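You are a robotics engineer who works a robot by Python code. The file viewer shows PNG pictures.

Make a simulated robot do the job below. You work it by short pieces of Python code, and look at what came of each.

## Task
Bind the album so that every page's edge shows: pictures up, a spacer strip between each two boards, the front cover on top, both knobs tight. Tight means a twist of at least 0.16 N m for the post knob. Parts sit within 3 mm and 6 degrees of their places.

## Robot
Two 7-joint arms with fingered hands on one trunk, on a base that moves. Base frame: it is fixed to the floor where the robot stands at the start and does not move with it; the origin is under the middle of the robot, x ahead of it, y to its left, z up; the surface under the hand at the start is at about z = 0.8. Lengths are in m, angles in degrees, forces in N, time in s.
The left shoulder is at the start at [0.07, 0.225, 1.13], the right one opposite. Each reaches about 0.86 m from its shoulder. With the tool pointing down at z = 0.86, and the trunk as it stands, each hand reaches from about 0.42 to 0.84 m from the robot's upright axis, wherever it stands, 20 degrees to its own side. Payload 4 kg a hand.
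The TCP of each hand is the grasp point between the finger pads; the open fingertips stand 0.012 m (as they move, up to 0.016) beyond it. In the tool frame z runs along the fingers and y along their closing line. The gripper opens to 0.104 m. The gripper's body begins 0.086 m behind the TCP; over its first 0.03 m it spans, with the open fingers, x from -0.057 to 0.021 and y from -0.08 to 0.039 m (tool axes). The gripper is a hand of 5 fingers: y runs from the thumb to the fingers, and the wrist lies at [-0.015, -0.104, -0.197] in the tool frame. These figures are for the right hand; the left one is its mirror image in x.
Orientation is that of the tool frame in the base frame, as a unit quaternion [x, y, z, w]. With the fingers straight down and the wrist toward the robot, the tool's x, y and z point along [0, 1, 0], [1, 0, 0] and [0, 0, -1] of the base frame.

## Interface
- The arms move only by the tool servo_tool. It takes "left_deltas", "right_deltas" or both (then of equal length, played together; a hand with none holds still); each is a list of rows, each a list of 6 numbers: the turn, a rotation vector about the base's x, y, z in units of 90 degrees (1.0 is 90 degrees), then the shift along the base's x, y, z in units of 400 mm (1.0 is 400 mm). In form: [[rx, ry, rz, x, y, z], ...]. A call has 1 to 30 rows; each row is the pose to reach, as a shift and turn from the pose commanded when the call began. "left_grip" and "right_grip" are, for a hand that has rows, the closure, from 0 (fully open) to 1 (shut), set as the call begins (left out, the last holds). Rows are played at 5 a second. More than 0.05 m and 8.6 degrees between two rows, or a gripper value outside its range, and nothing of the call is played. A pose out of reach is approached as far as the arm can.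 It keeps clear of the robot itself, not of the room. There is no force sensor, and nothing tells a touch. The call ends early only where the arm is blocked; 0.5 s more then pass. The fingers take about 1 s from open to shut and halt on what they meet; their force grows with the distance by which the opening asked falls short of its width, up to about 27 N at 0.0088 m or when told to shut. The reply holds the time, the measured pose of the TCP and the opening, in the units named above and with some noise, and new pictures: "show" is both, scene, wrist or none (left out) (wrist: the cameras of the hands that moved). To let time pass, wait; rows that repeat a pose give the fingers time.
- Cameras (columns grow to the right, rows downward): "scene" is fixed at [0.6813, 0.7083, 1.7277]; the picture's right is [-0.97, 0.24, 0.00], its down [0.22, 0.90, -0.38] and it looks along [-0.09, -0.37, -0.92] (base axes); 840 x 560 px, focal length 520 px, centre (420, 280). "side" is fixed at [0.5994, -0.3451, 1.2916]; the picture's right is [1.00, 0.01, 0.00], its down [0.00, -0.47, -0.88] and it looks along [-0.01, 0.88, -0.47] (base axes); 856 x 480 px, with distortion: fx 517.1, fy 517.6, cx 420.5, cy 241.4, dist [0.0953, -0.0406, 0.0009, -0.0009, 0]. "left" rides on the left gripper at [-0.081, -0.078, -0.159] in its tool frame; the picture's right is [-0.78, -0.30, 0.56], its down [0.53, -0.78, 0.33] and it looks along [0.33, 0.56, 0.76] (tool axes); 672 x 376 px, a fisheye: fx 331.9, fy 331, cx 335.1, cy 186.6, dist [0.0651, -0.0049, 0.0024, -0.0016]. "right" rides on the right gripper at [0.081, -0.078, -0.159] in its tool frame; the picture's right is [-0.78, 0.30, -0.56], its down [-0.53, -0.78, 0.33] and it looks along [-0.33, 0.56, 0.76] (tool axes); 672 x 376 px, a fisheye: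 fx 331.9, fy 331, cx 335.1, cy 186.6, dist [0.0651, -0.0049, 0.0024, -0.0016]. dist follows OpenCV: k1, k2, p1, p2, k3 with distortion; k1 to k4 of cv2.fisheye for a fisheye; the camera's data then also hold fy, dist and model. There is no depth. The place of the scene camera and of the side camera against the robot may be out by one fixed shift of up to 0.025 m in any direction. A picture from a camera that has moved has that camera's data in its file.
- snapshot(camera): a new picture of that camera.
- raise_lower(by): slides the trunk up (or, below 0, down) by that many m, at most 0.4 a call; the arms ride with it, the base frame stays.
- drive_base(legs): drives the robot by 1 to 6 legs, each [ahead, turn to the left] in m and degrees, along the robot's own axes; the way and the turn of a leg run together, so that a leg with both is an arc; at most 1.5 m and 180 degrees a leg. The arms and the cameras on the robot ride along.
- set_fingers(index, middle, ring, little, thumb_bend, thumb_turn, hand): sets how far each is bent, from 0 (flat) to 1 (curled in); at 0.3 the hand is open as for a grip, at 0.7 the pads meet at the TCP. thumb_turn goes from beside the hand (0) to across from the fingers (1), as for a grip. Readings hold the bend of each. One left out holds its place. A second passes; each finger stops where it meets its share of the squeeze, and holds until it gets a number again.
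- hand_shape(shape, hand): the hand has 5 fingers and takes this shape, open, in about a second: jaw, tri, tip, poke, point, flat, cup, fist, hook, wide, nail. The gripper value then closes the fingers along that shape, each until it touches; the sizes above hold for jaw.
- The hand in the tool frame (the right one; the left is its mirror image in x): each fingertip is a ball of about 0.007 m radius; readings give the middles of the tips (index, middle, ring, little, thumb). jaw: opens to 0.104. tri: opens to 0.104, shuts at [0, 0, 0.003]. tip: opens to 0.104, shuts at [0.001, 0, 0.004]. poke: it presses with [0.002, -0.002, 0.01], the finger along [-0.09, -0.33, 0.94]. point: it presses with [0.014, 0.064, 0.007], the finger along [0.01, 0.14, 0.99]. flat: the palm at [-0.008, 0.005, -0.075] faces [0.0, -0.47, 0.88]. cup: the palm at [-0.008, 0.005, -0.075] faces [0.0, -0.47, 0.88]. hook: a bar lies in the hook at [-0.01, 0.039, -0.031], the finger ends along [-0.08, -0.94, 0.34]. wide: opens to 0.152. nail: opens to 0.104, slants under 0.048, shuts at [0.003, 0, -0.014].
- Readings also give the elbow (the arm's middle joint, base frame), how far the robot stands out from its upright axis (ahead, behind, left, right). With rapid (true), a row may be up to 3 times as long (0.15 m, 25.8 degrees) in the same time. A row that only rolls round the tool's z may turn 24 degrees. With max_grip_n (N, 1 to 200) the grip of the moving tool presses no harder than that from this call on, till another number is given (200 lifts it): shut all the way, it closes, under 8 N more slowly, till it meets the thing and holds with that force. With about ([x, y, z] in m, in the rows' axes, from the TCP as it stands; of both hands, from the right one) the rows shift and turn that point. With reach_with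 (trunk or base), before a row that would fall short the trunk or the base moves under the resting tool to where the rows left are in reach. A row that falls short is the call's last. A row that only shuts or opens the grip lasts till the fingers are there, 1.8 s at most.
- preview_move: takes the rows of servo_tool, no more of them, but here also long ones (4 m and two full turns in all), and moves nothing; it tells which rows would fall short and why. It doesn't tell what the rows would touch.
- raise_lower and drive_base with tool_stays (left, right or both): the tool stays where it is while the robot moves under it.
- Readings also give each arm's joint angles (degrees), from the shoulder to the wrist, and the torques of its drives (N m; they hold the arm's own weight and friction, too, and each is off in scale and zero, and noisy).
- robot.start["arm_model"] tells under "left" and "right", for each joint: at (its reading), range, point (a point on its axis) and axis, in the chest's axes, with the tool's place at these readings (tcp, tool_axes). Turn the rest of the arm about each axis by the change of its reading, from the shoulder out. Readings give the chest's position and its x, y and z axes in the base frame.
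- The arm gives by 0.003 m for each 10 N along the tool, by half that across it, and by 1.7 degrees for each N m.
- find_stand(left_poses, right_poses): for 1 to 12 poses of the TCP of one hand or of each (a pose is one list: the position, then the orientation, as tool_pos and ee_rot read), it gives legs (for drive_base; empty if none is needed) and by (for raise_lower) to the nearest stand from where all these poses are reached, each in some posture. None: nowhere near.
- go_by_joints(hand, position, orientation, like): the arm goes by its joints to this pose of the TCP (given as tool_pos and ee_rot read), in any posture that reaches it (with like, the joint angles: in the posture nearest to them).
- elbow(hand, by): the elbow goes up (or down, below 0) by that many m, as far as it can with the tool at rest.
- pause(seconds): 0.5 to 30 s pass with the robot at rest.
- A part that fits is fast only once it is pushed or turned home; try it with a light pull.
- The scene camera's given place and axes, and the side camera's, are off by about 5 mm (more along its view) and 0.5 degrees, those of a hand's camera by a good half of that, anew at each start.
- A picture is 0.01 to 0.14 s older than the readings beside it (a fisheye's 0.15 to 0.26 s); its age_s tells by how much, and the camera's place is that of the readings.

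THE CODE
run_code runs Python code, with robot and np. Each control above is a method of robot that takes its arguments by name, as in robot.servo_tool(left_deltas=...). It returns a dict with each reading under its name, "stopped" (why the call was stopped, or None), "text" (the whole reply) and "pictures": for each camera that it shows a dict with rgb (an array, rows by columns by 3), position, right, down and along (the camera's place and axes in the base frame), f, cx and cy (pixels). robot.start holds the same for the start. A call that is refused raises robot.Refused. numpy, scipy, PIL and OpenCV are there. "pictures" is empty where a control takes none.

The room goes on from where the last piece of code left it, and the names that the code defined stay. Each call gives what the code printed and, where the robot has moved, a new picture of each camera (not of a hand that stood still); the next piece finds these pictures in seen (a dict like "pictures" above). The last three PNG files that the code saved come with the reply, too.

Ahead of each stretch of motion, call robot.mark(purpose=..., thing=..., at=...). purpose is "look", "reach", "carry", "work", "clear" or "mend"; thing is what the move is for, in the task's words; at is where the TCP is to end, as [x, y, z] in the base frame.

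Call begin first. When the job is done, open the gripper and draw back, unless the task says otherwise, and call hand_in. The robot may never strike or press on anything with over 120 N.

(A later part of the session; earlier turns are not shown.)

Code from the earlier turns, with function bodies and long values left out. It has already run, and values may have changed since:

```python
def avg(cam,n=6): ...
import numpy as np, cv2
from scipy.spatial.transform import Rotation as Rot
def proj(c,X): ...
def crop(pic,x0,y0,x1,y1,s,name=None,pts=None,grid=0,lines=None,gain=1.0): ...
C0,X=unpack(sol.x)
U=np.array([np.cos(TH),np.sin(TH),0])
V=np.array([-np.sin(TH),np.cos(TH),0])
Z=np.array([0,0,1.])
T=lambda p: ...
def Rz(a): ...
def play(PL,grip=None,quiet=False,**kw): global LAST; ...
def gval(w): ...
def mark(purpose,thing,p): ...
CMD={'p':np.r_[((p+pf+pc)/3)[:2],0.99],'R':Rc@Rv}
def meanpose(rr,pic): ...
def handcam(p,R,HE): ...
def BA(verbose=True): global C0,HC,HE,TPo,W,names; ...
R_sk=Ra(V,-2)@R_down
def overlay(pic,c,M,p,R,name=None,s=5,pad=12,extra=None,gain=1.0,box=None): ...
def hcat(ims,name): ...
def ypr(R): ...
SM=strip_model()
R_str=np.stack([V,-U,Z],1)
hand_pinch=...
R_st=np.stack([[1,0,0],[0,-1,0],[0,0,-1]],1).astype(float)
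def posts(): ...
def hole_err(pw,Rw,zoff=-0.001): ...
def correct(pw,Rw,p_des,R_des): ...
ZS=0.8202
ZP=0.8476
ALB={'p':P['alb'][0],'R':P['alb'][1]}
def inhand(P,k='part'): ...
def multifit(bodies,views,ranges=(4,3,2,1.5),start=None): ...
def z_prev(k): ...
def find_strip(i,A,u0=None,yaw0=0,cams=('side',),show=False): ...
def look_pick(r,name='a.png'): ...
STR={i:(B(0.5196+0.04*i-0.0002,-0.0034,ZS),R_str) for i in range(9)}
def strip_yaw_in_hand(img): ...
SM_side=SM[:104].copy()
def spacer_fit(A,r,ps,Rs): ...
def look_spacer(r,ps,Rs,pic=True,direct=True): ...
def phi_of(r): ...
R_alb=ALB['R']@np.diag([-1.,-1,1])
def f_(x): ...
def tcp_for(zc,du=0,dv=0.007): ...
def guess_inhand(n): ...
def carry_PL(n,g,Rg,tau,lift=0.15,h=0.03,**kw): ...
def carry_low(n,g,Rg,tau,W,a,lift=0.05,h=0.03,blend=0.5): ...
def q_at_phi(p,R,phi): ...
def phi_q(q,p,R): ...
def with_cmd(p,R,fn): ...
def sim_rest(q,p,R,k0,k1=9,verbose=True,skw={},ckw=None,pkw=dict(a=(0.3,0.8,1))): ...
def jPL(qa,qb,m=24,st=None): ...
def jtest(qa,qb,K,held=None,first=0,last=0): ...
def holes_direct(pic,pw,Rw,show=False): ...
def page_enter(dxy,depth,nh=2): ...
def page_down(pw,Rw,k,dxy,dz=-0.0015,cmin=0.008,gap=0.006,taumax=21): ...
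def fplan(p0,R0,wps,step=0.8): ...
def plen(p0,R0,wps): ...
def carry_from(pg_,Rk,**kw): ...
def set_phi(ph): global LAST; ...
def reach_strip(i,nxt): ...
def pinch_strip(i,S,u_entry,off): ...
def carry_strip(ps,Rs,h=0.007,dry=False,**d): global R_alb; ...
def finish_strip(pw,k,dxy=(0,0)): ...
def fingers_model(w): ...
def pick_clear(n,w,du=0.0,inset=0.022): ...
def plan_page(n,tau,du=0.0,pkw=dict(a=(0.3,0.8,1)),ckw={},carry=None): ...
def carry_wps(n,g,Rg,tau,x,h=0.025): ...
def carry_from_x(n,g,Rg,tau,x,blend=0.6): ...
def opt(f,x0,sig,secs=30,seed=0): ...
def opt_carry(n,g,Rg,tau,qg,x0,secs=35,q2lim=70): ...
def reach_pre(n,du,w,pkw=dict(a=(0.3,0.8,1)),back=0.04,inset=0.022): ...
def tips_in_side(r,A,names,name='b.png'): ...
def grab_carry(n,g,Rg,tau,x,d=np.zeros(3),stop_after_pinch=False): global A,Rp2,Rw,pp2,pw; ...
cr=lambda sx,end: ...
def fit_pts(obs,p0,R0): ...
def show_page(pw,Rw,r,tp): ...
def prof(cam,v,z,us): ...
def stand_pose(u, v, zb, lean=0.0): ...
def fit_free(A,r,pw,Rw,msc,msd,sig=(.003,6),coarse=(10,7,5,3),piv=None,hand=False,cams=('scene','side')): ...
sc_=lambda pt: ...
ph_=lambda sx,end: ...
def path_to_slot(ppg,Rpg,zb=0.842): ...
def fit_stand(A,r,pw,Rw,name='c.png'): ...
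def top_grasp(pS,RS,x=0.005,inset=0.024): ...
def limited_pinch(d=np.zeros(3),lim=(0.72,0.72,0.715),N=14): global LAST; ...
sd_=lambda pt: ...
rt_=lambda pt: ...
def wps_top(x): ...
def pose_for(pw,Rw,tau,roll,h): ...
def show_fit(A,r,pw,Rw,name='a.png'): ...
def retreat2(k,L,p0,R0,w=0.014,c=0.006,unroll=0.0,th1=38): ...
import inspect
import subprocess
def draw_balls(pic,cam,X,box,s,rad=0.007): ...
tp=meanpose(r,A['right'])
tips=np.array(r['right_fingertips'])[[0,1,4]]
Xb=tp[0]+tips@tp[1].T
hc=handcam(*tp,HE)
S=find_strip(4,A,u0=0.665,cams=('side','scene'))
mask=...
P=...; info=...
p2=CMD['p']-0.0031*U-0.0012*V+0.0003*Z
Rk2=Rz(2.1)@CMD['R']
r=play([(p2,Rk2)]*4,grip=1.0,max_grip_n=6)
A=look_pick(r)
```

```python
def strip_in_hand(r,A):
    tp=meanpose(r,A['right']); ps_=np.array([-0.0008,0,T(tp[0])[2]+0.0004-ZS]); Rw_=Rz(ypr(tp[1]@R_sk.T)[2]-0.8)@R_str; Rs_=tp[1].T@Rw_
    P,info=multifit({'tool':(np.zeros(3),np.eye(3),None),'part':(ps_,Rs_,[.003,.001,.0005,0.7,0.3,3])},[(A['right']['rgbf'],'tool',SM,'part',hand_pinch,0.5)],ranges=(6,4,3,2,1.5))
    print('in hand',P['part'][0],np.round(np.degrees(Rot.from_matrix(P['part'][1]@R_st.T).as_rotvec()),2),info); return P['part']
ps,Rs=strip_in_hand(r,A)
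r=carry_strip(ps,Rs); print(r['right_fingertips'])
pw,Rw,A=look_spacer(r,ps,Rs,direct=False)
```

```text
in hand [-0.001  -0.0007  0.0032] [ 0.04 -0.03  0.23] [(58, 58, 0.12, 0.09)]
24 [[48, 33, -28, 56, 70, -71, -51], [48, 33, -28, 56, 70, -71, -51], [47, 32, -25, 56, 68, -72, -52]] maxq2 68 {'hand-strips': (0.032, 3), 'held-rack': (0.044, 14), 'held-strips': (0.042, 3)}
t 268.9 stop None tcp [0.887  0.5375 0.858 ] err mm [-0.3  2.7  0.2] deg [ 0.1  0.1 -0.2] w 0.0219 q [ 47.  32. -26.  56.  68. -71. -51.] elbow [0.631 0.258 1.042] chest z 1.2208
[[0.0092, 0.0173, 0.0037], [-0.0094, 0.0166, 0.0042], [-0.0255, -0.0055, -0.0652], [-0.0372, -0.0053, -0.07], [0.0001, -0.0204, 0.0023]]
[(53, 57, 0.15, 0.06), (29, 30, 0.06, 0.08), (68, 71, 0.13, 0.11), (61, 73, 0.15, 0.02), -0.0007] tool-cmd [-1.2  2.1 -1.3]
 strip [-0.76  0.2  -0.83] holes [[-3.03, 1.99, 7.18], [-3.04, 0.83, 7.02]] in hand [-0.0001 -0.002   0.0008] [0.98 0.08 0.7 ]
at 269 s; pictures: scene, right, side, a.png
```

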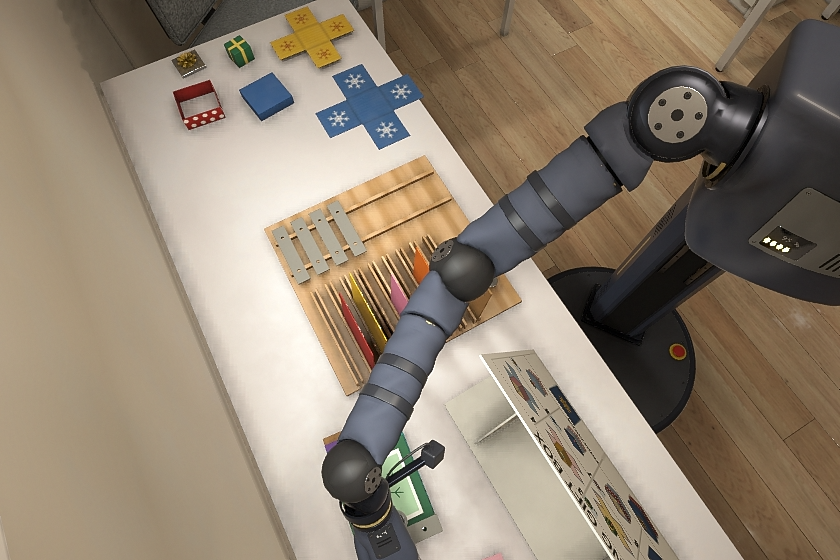

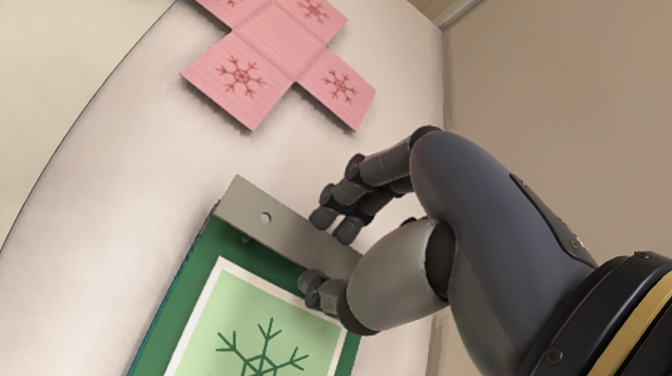

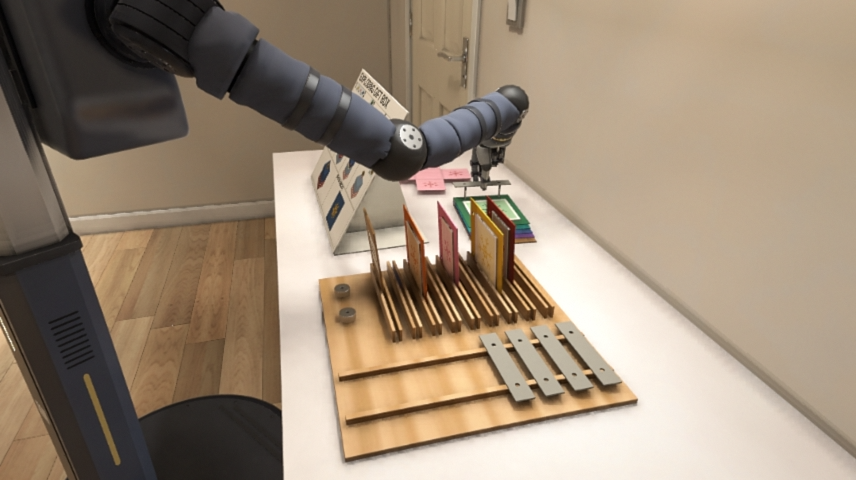

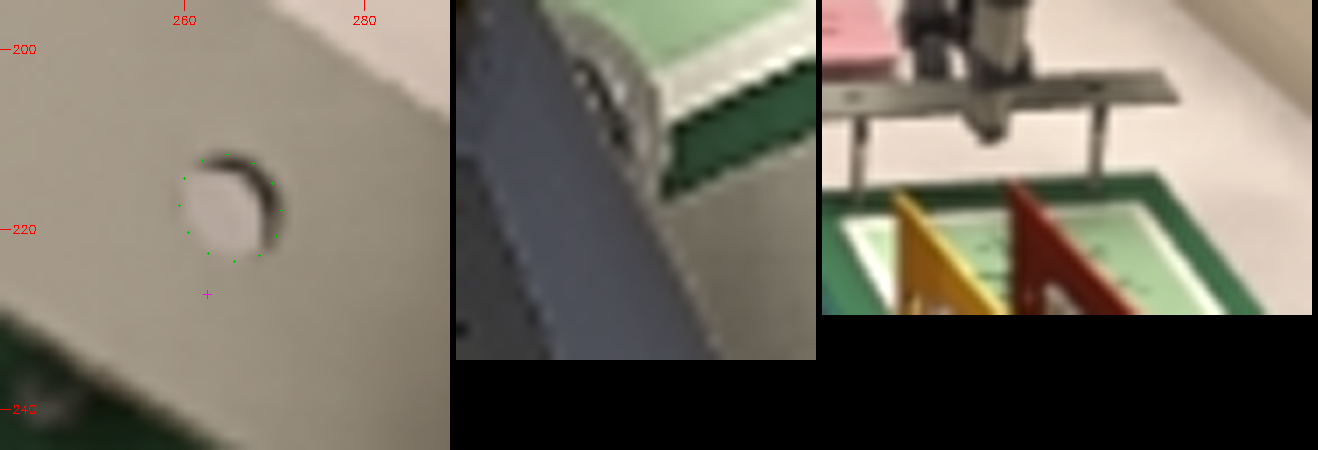

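```python
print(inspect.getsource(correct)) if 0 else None
tgt=np.r_[ALB['p'][:2],ZP+0.0045]-ALB['R']@np.array([0.0009,-0.0002,0])
p1,R1=correct(pw,Rw,tgt,Rz(0.83)@Rw)
print(np.round(T(p1-CMD['p'])*1000,2),ypr(R1@CMD['R'].T))
mark('carry','spacer strip',p1)
r=play([(p1,R1)]*4)
def look_spacer(r,ps,Rs,pic=True,direct=True):
    A={c:avg(c,6) for c in ['scene','side','right']}
    P,info,tp=spacer_fit(A,r,ps,Rs); pw,Rw=P['part']; ps2,Rs2=inhand(P); hc=handcam(*P['tool'],HE); ex=[proj(hc,posts()[0])[0]]
    print(info,'tool-cmd',np.round(T(P['tool'][0]-CMD['p'])*1000,1),'reading-cmd',np.round(T(tp[0]-CMD['p'])*1000,1))
    print(' strip',ypr(Rw@R_alb.T),'holes',hole_err(pw,Rw).tolist(),'in hand',ps2,np.round(np.degrees(Rot.from_matrix(Rs2@R_st.T).as_rotvec()),2))
    if pic:
        c=np.round(proj(C0['scene'],posts()[0])[0]).astype(int); c2=np.round(proj(C0['side'],[posts().mean(0)])[0]).astype(int)
        hcat([overlay(A['right'],hc,SM[104:116],pw,Rw,s=9,box=(240,195,290,245),extra=ex),overlay(A['scene'],C0['scene'],SM[104:116],pw,Rw,s=15,box=(c[0]-15,c[1]-15,c[0]+15,c[1]+15),extra=[proj(C0['scene'],posts()[0])[0]]),crop(A['side'],c2[0]-35,c2[1]-22,c2[0]+35,c2[1]+23,8)],'a.png')
    return pw,Rw,A
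pw,Rw,A=look_spacer(r,ps,Rs)
```

```text
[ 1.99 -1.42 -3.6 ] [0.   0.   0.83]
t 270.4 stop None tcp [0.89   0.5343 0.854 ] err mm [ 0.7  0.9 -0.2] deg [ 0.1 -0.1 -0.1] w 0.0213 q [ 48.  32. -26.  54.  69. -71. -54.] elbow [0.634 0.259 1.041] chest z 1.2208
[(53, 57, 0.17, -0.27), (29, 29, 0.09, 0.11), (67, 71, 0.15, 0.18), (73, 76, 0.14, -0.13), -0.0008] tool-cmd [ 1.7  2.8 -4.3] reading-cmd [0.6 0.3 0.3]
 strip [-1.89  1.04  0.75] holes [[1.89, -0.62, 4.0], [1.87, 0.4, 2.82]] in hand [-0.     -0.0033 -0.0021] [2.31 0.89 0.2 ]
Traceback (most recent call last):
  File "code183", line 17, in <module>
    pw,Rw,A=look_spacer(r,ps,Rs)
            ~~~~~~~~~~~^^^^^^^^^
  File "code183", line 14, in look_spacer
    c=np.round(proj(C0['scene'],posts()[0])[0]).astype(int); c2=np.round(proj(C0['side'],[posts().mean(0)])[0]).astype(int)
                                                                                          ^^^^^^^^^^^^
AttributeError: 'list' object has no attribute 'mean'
at 270 s; pictures: scene, right, side
```

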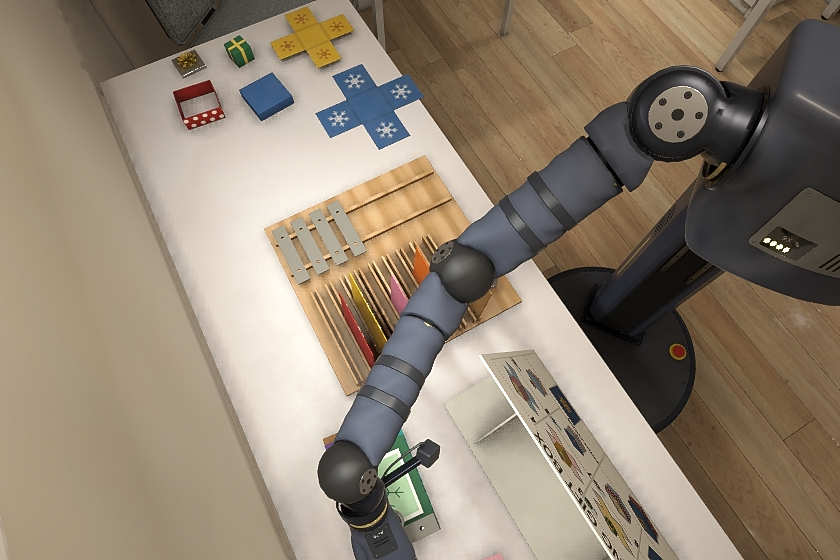

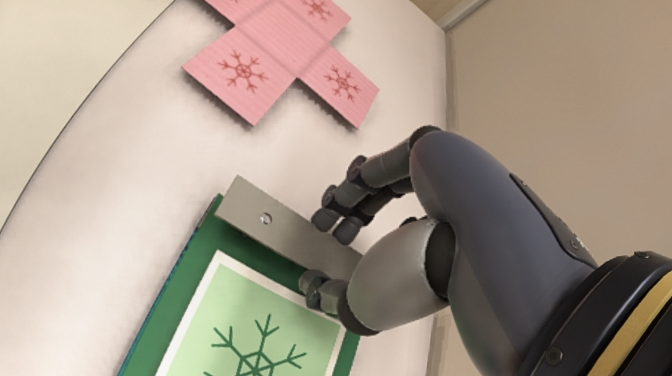

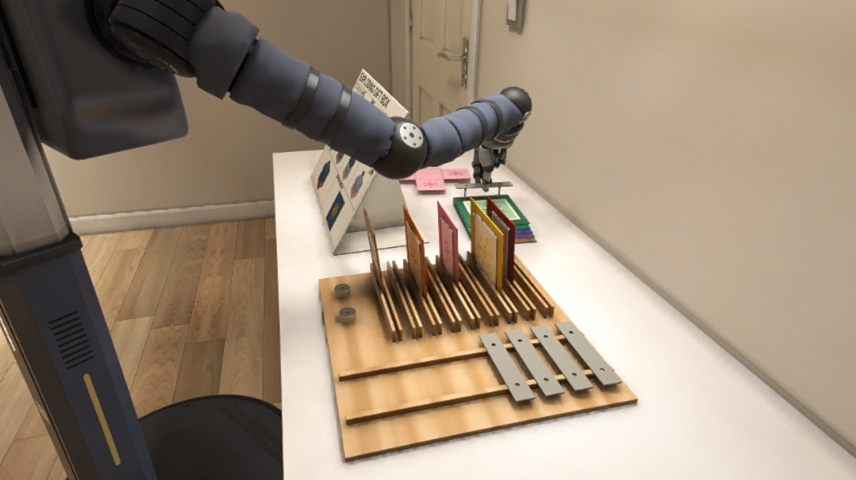

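```python
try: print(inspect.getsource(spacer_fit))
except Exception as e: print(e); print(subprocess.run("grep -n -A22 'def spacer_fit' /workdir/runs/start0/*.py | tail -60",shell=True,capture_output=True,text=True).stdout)
A={c:avg(c,8) for c in ['scene','side','right']}
P,info,tp=spacer_fit(A,r,ps,Rs); pw,Rw=P['part']; hc=handcam(*P['tool'],HE); print(info)
c=np.round(proj(C0['scene'],posts()[0])[0]).astype(int); c2=np.round(proj(C0['side'],[np.mean(posts(),0)])[0]).astype(int)
hcat([overlay(A['right'],hc,SM,pw,Rw,s=6,box=(205,165,315,275),extra=[proj(hc,posts()[0])[0]]),overlay(A['scene'],C0['scene'],SM,pw,Rw,s=14,box=(c[0]-20,c[1]-20,c[0]+20,c[1]+20),extra=[proj(C0['scene'],posts()[0])[0]])],'a.png')
overlay(A['side'],C0['side'],SM_side,pw,Rw,'b.png',s=16,box=(c2[0]-35,c2[1]-18,c2[0]+35,c2[1]+20),extra=list(proj(C0['side'],posts())))
```

```text
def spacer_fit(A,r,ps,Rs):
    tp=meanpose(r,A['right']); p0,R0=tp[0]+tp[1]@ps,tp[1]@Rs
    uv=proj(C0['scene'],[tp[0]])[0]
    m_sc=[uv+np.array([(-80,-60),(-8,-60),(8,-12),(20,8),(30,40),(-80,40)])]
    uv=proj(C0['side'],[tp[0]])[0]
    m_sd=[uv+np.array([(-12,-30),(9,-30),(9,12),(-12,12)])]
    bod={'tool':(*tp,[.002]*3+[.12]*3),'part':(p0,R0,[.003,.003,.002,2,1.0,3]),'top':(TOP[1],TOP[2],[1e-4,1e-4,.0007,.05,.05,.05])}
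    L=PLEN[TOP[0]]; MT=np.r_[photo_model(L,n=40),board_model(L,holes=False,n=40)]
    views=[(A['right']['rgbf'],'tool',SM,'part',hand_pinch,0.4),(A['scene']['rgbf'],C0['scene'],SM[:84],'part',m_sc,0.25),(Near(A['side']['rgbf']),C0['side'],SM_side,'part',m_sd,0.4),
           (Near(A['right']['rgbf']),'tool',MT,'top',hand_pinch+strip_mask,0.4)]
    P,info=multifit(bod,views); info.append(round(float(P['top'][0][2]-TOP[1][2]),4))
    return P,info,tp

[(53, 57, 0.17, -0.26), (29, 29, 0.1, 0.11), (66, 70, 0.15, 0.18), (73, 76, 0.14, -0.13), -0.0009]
at 270 s; pictures: a.png, b.png
```

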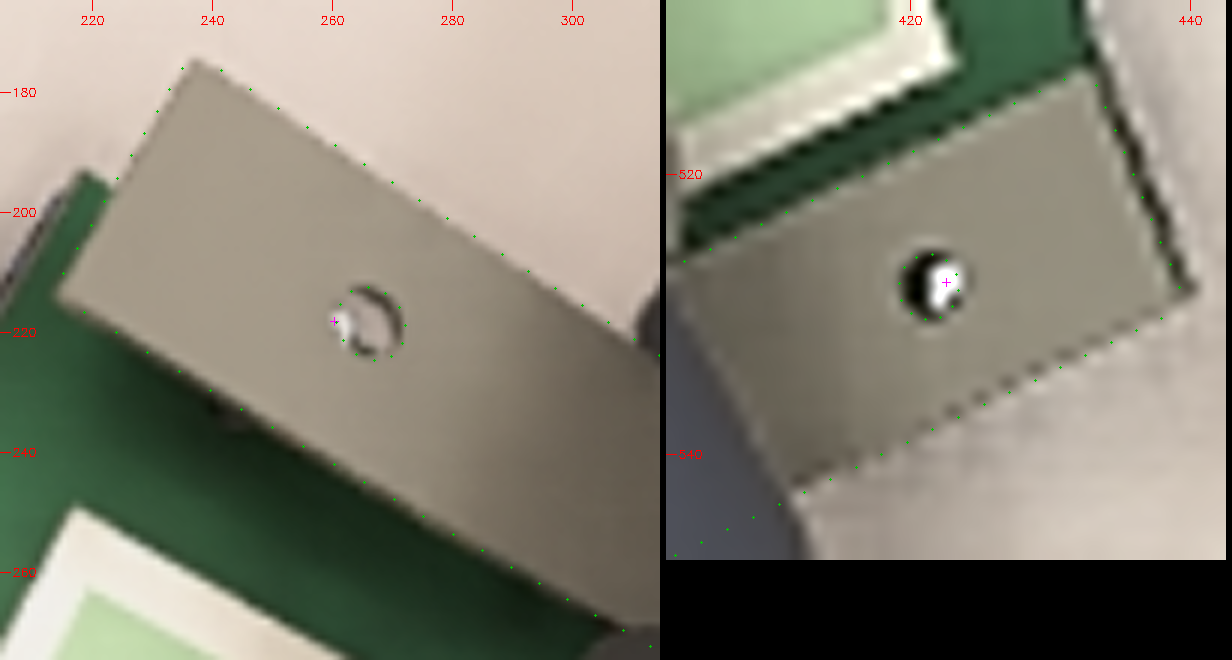

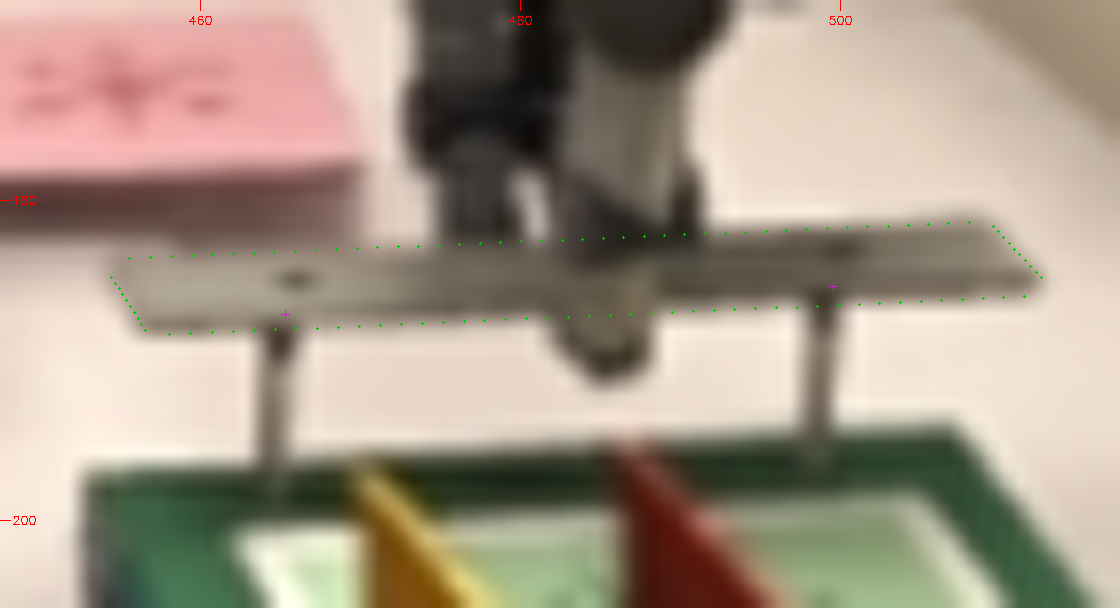

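```python
def strip_scene(A,pw,Rw,tp):
    uv=proj(C0['scene'],[tp[0]])[0]; m_sc=[uv+np.array([(-80,-60),(-8,-60),(8,-12),(20,8),(30,40),(-80,40)])]
    out=[]
    for M in (SM[:84],SM[:116]):
        P_,info=multifit({'part':(pw,Rw,[.003,.003,1e-5,.01,.01,3])},[(A['scene']['rgbf'],C0['scene'],M,'part',m_sc,0.25)],ranges=(2,1.5,1.2))
        print('  scene only',ypr(P_['part'][1]@R_alb.T)[2],hole_err(*P_['part']).tolist(),info)
def look_spacer(r,ps,Rs,pic=True,direct=True):
    A={c:avg(c,8) for c in ['scene','side','right']}
    P,info,tp=spacer_fit(A,r,ps,Rs); pw,Rw=P['part']; ps2,Rs2=inhand(P); hc=handcam(*P['tool'],HE); ex=[proj(hc,posts()[0])[0]]
    print(info,'tool-cmd',np.round(T(P['tool'][0]-CMD['p'])*1000,1),'reading-cmd',np.round(T(tp[0]-CMD['p'])*1000,1),ypr(P['tool'][1]@CMD['R'].T))
    print(' strip',ypr(Rw@R_alb.T),'holes',hole_err(pw,Rw).tolist(),'in hand',ps2,np.round(np.degrees(Rot.from_matrix(Rs2@R_st.T).as_rotvec()),2))
    strip_scene(A,pw,Rw,tp)
    if pic:
        c=np.round(proj(C0['scene'],posts()[0])[0]).astype(int); c2=np.round(proj(C0['side'],[np.mean(posts(),0)])[0]).astype(int)
        hcat([overlay(A['right'],hc,SM[104:116],pw,Rw,s=9,box=(240,195,290,245),extra=ex),overlay(A['scene'],C0['scene'],SM[104:116],pw,Rw,s=22,box=(c[0]-10,c[1]-10,c[0]+10,c[1]+10),extra=[proj(C0['scene'],posts()[0])[0]]),crop(A['side'],c2[0]-35,c2[1]-22,c2[0]+35,c2[1]+23,9)],'a.png')
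    return pw,Rw,A
pw,Rw,A=look_spacer(r,ps,Rs)
```

```text
[(53, 57, 0.19, -0.24), (29, 29, 0.09, 0.11), (66, 70, 0.15, 0.18), (71, 75, 0.15, -0.13), -0.0009] tool-cmd [ 1.6  2.8 -4.2] reading-cmd [0.6 0.3 0.3] [ 0.28 -0.11 -0.11]
 strip [-1.98  1.04  0.74] holes [[1.91, -0.62, 3.97], [1.9, 0.4, 2.81]] in hand [-0.0001 -0.0033 -0.002 ] [2.4  0.88 0.21]
  scene only 0.68 [[1.91, -0.69, 3.97], [1.9, 0.24, 2.82]] [(29, 29, 0.06, 0.1)]
  scene only 0.63 [[2.42, -0.69, 3.97], [2.41, 0.17, 2.81]] [(49, 50, 0.09, 0.09)]
at 270 s; pictures: a.png
```

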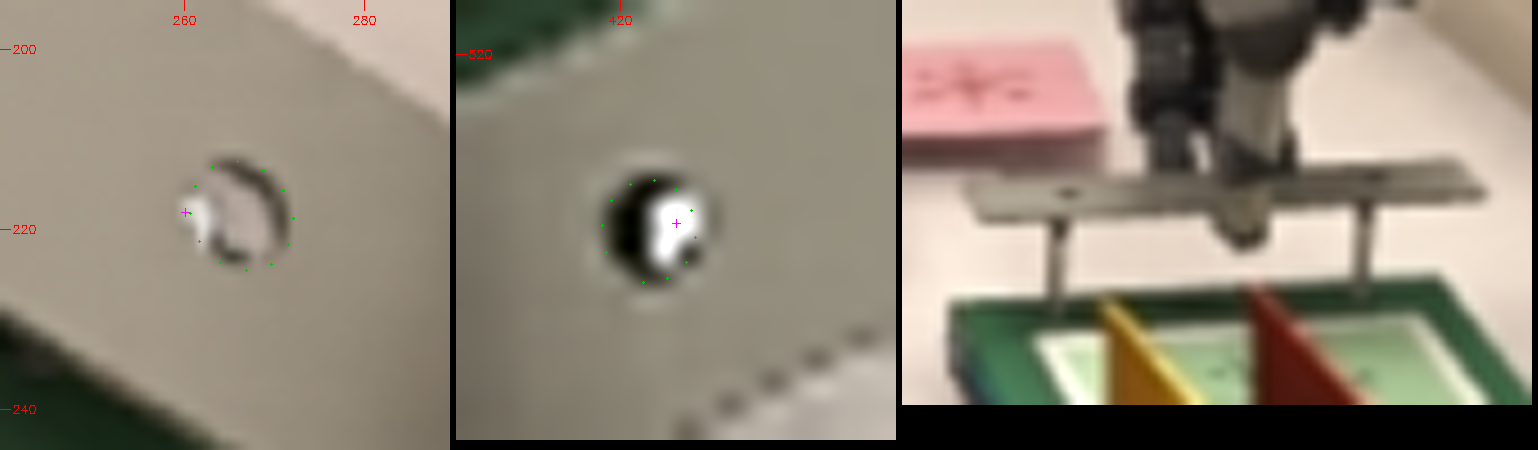

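```python
p1,R1=correct(pw,Rw,pw+ALB['R']@np.array([-0.0022,0.00025,0]),Rz(-0.45)@Rw)
r=play([(p1,R1)]*4)
pw,Rw,A=look_spacer(r,ps,Rs)
```

```text
t 271.3 stop None tcp [0.8867 0.5337 0.8549] err mm [-0.5 -0.1  0.7] deg [0.1 0.1 0.4] w 0.0213 q [ 48.  32. -26.  54.  69. -71. -53.] elbow [0.63  0.262 1.04 ] chest z 1.2208
[(56, 58, 0.15, 0.17), (29, 29, 0.03, 0.06), (62, 72, 0.18, 0.1), (75, 76, 0.17, 0.08), -0.0017] tool-cmd [-0.5 -0.6  2.1] reading-cmd [ 0.3 -0.2  0.6] [0.15 0.01 0.14]
 strip [-0.13  0.82  0.33] holes [[-1.2, -1.02, 4.14], [-1.21, -0.56, 3.02]] in hand [-0.001  -0.0006  0.0041] [0.4  0.74 0.42]
  scene only 0.27 [[-1.2, -1.03, 4.14], [-1.21, -0.66, 3.02]] [(29, 29, 0.03, 0.06)]
  scene only 0.29 [[-0.28, -0.98, 4.13], [-0.29, -0.59, 3.01]] [(48, 49, 0.07, 0.07)]
at 271 s; pictures: scene, side, a.png
```

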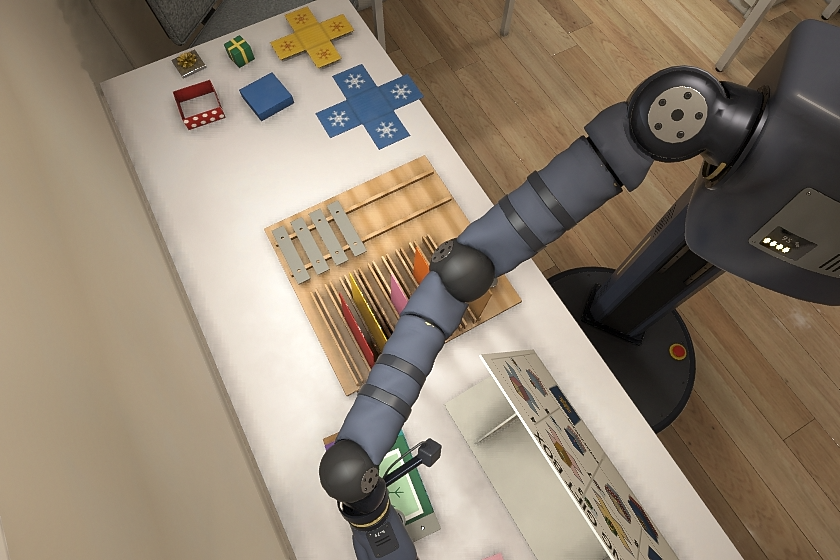

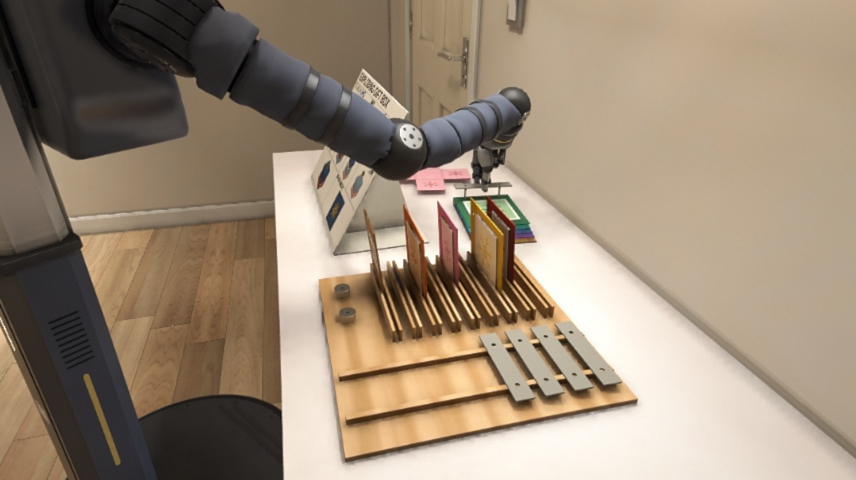

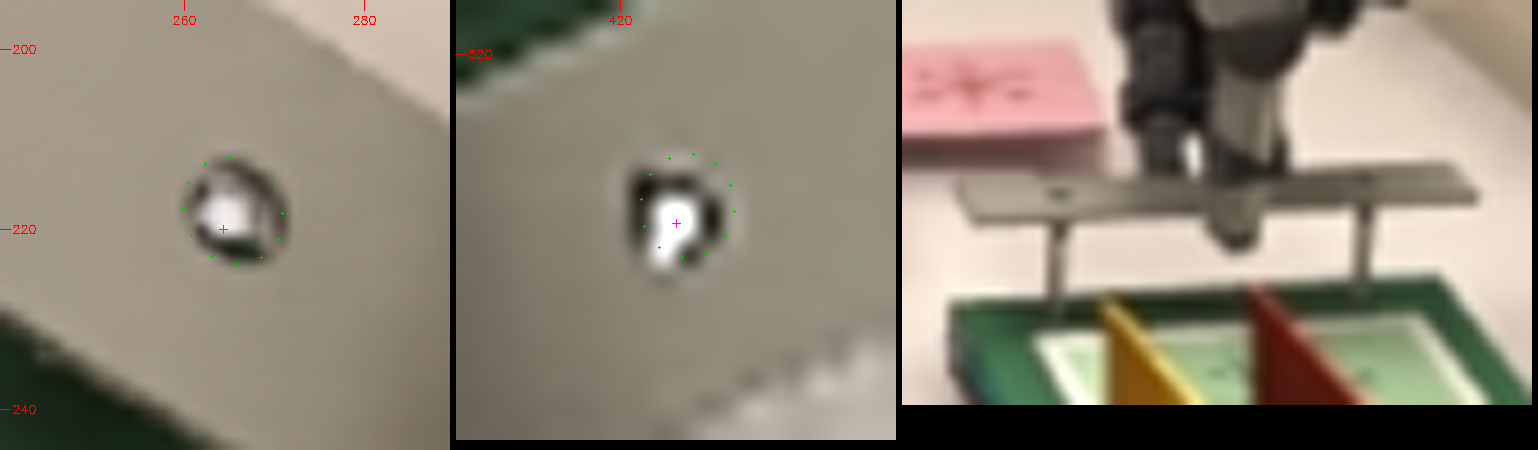

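```python
r=page_enter((0.25,0.7),0.012)
print(r['right_fingertips'])
pw,Rw,A=look_spacer(r,ps,Rs)
```

```text
t 273.4 stop None tcp [0.8873 0.5356 0.8415] err mm [-0.2  1.1 -0.7] deg [0.1 0.1 0.4] w 0.0213 q [ 47.  31. -26.  53.  69. -70. -55.] elbow [0.63  0.262 1.039] chest z 1.2208
[[0.0072, 0.0169, 0.004], [-0.0094, 0.0166, 0.0042], [-0.0252, -0.0042, -0.0644], [-0.0372, -0.0053, -0.07], [0.0001, -0.0204, 0.0023]]
[(53, 58, 0.12, 0.39), (29, 29, 0.05, 0.08), (67, 70, 0.13, -0.02), (67, 70, 0.12, 0.3), -0.001] tool-cmd [-0.9 -0.6  2.8] reading-cmd [ 0.2  0.2 -0.1] [0.13 0.06 0.15]
 strip [-0.61  0.33  0.28] holes [[-0.91, 0.11, -8.22], [-0.91, 0.5, -8.58]] in hand [-0.0014 -0.0002  0.0048] [0.8  0.16 0.48]
  scene only 0.66 [[-0.91, 0.13, -8.22], [-0.92, 1.04, -8.59]] [(29, 29, 0.06, 0.09)]
  scene only 0.57 [[-0.66, 0.12, -8.22], [-0.67, 0.91, -8.58]] [(49, 50, 0.08, 0.08)]
at 273 s; pictures: scene, right, side, a.png
```

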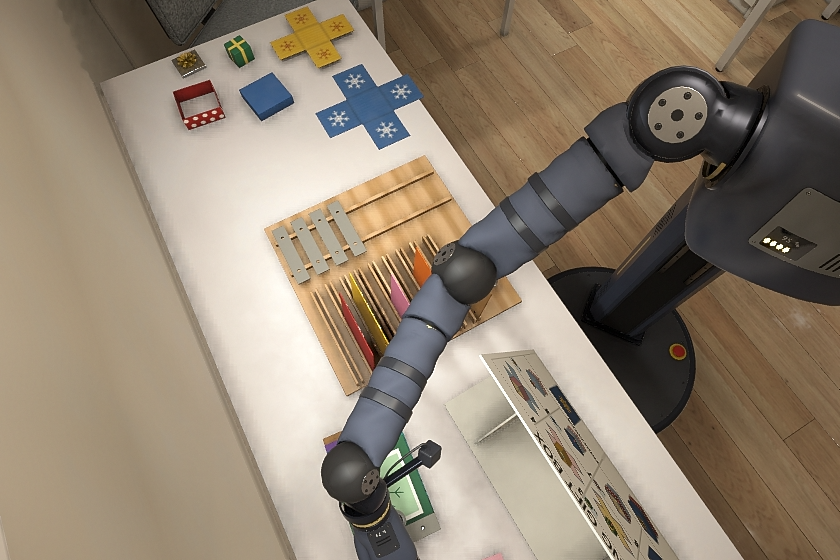

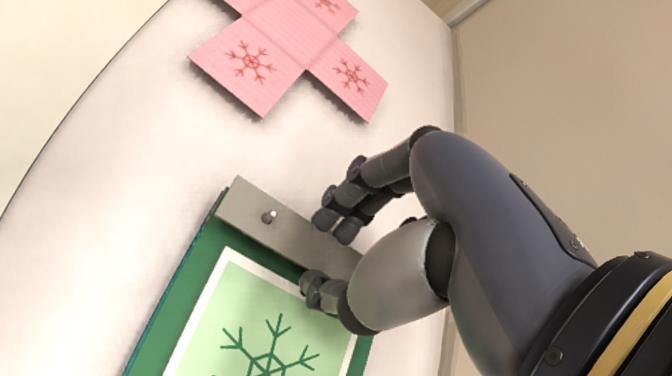

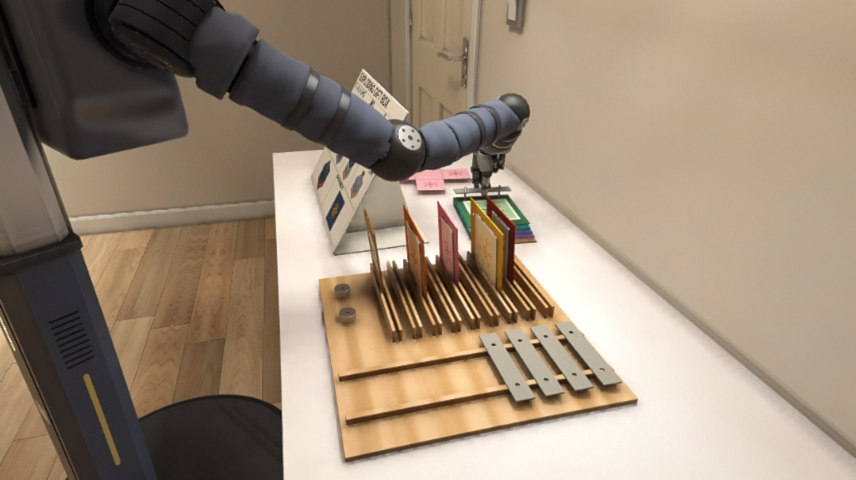

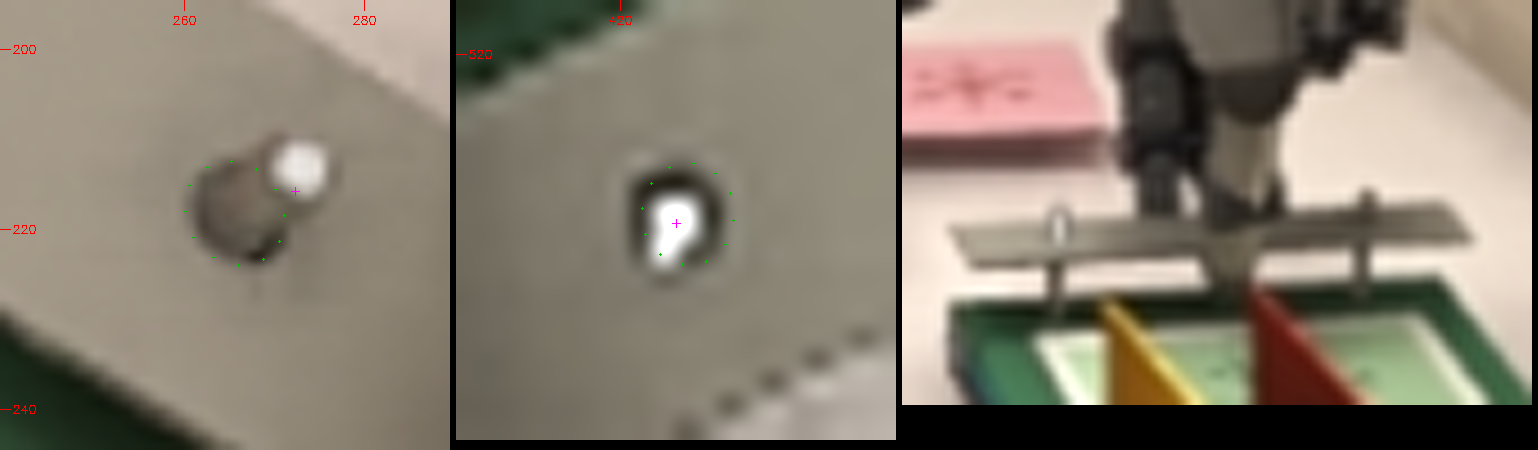

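```python
print(z_prev(5),pw[2])
r=finish_strip(pw,5,(0,-0.2))
S_={'scene':avg('scene',8),'side':avg('side',6)}
print(np.round(r['right_joint angles']),phi_of(r))
```

```text
0.82 0.8402021119961245
t 274.2 stop None tcp [0.8864 0.535  0.8366] err mm [-1.1  0.7 -0.9] deg [0.1 0.1 0.4] w 0.0213 q [ 47.  31. -26.  52.  69. -70. -56.] elbow [0.627 0.264 1.035] chest z 1.2208
t 276.7 stop None tcp [0.8879 0.5335 0.886 ] err mm [ 0.5 -0.8  1. ] deg [ 0.1  0.1 -0.1] w 0.0323 q [ 49.  33. -25.  58.  68. -74. -50.] elbow [0.637 0.255 1.045] chest z 1.2208
[ 49.  33. -25.  58.  68. -74. -50.] 40.0
at 277 s; pictures: scene, right, side, a.png
```

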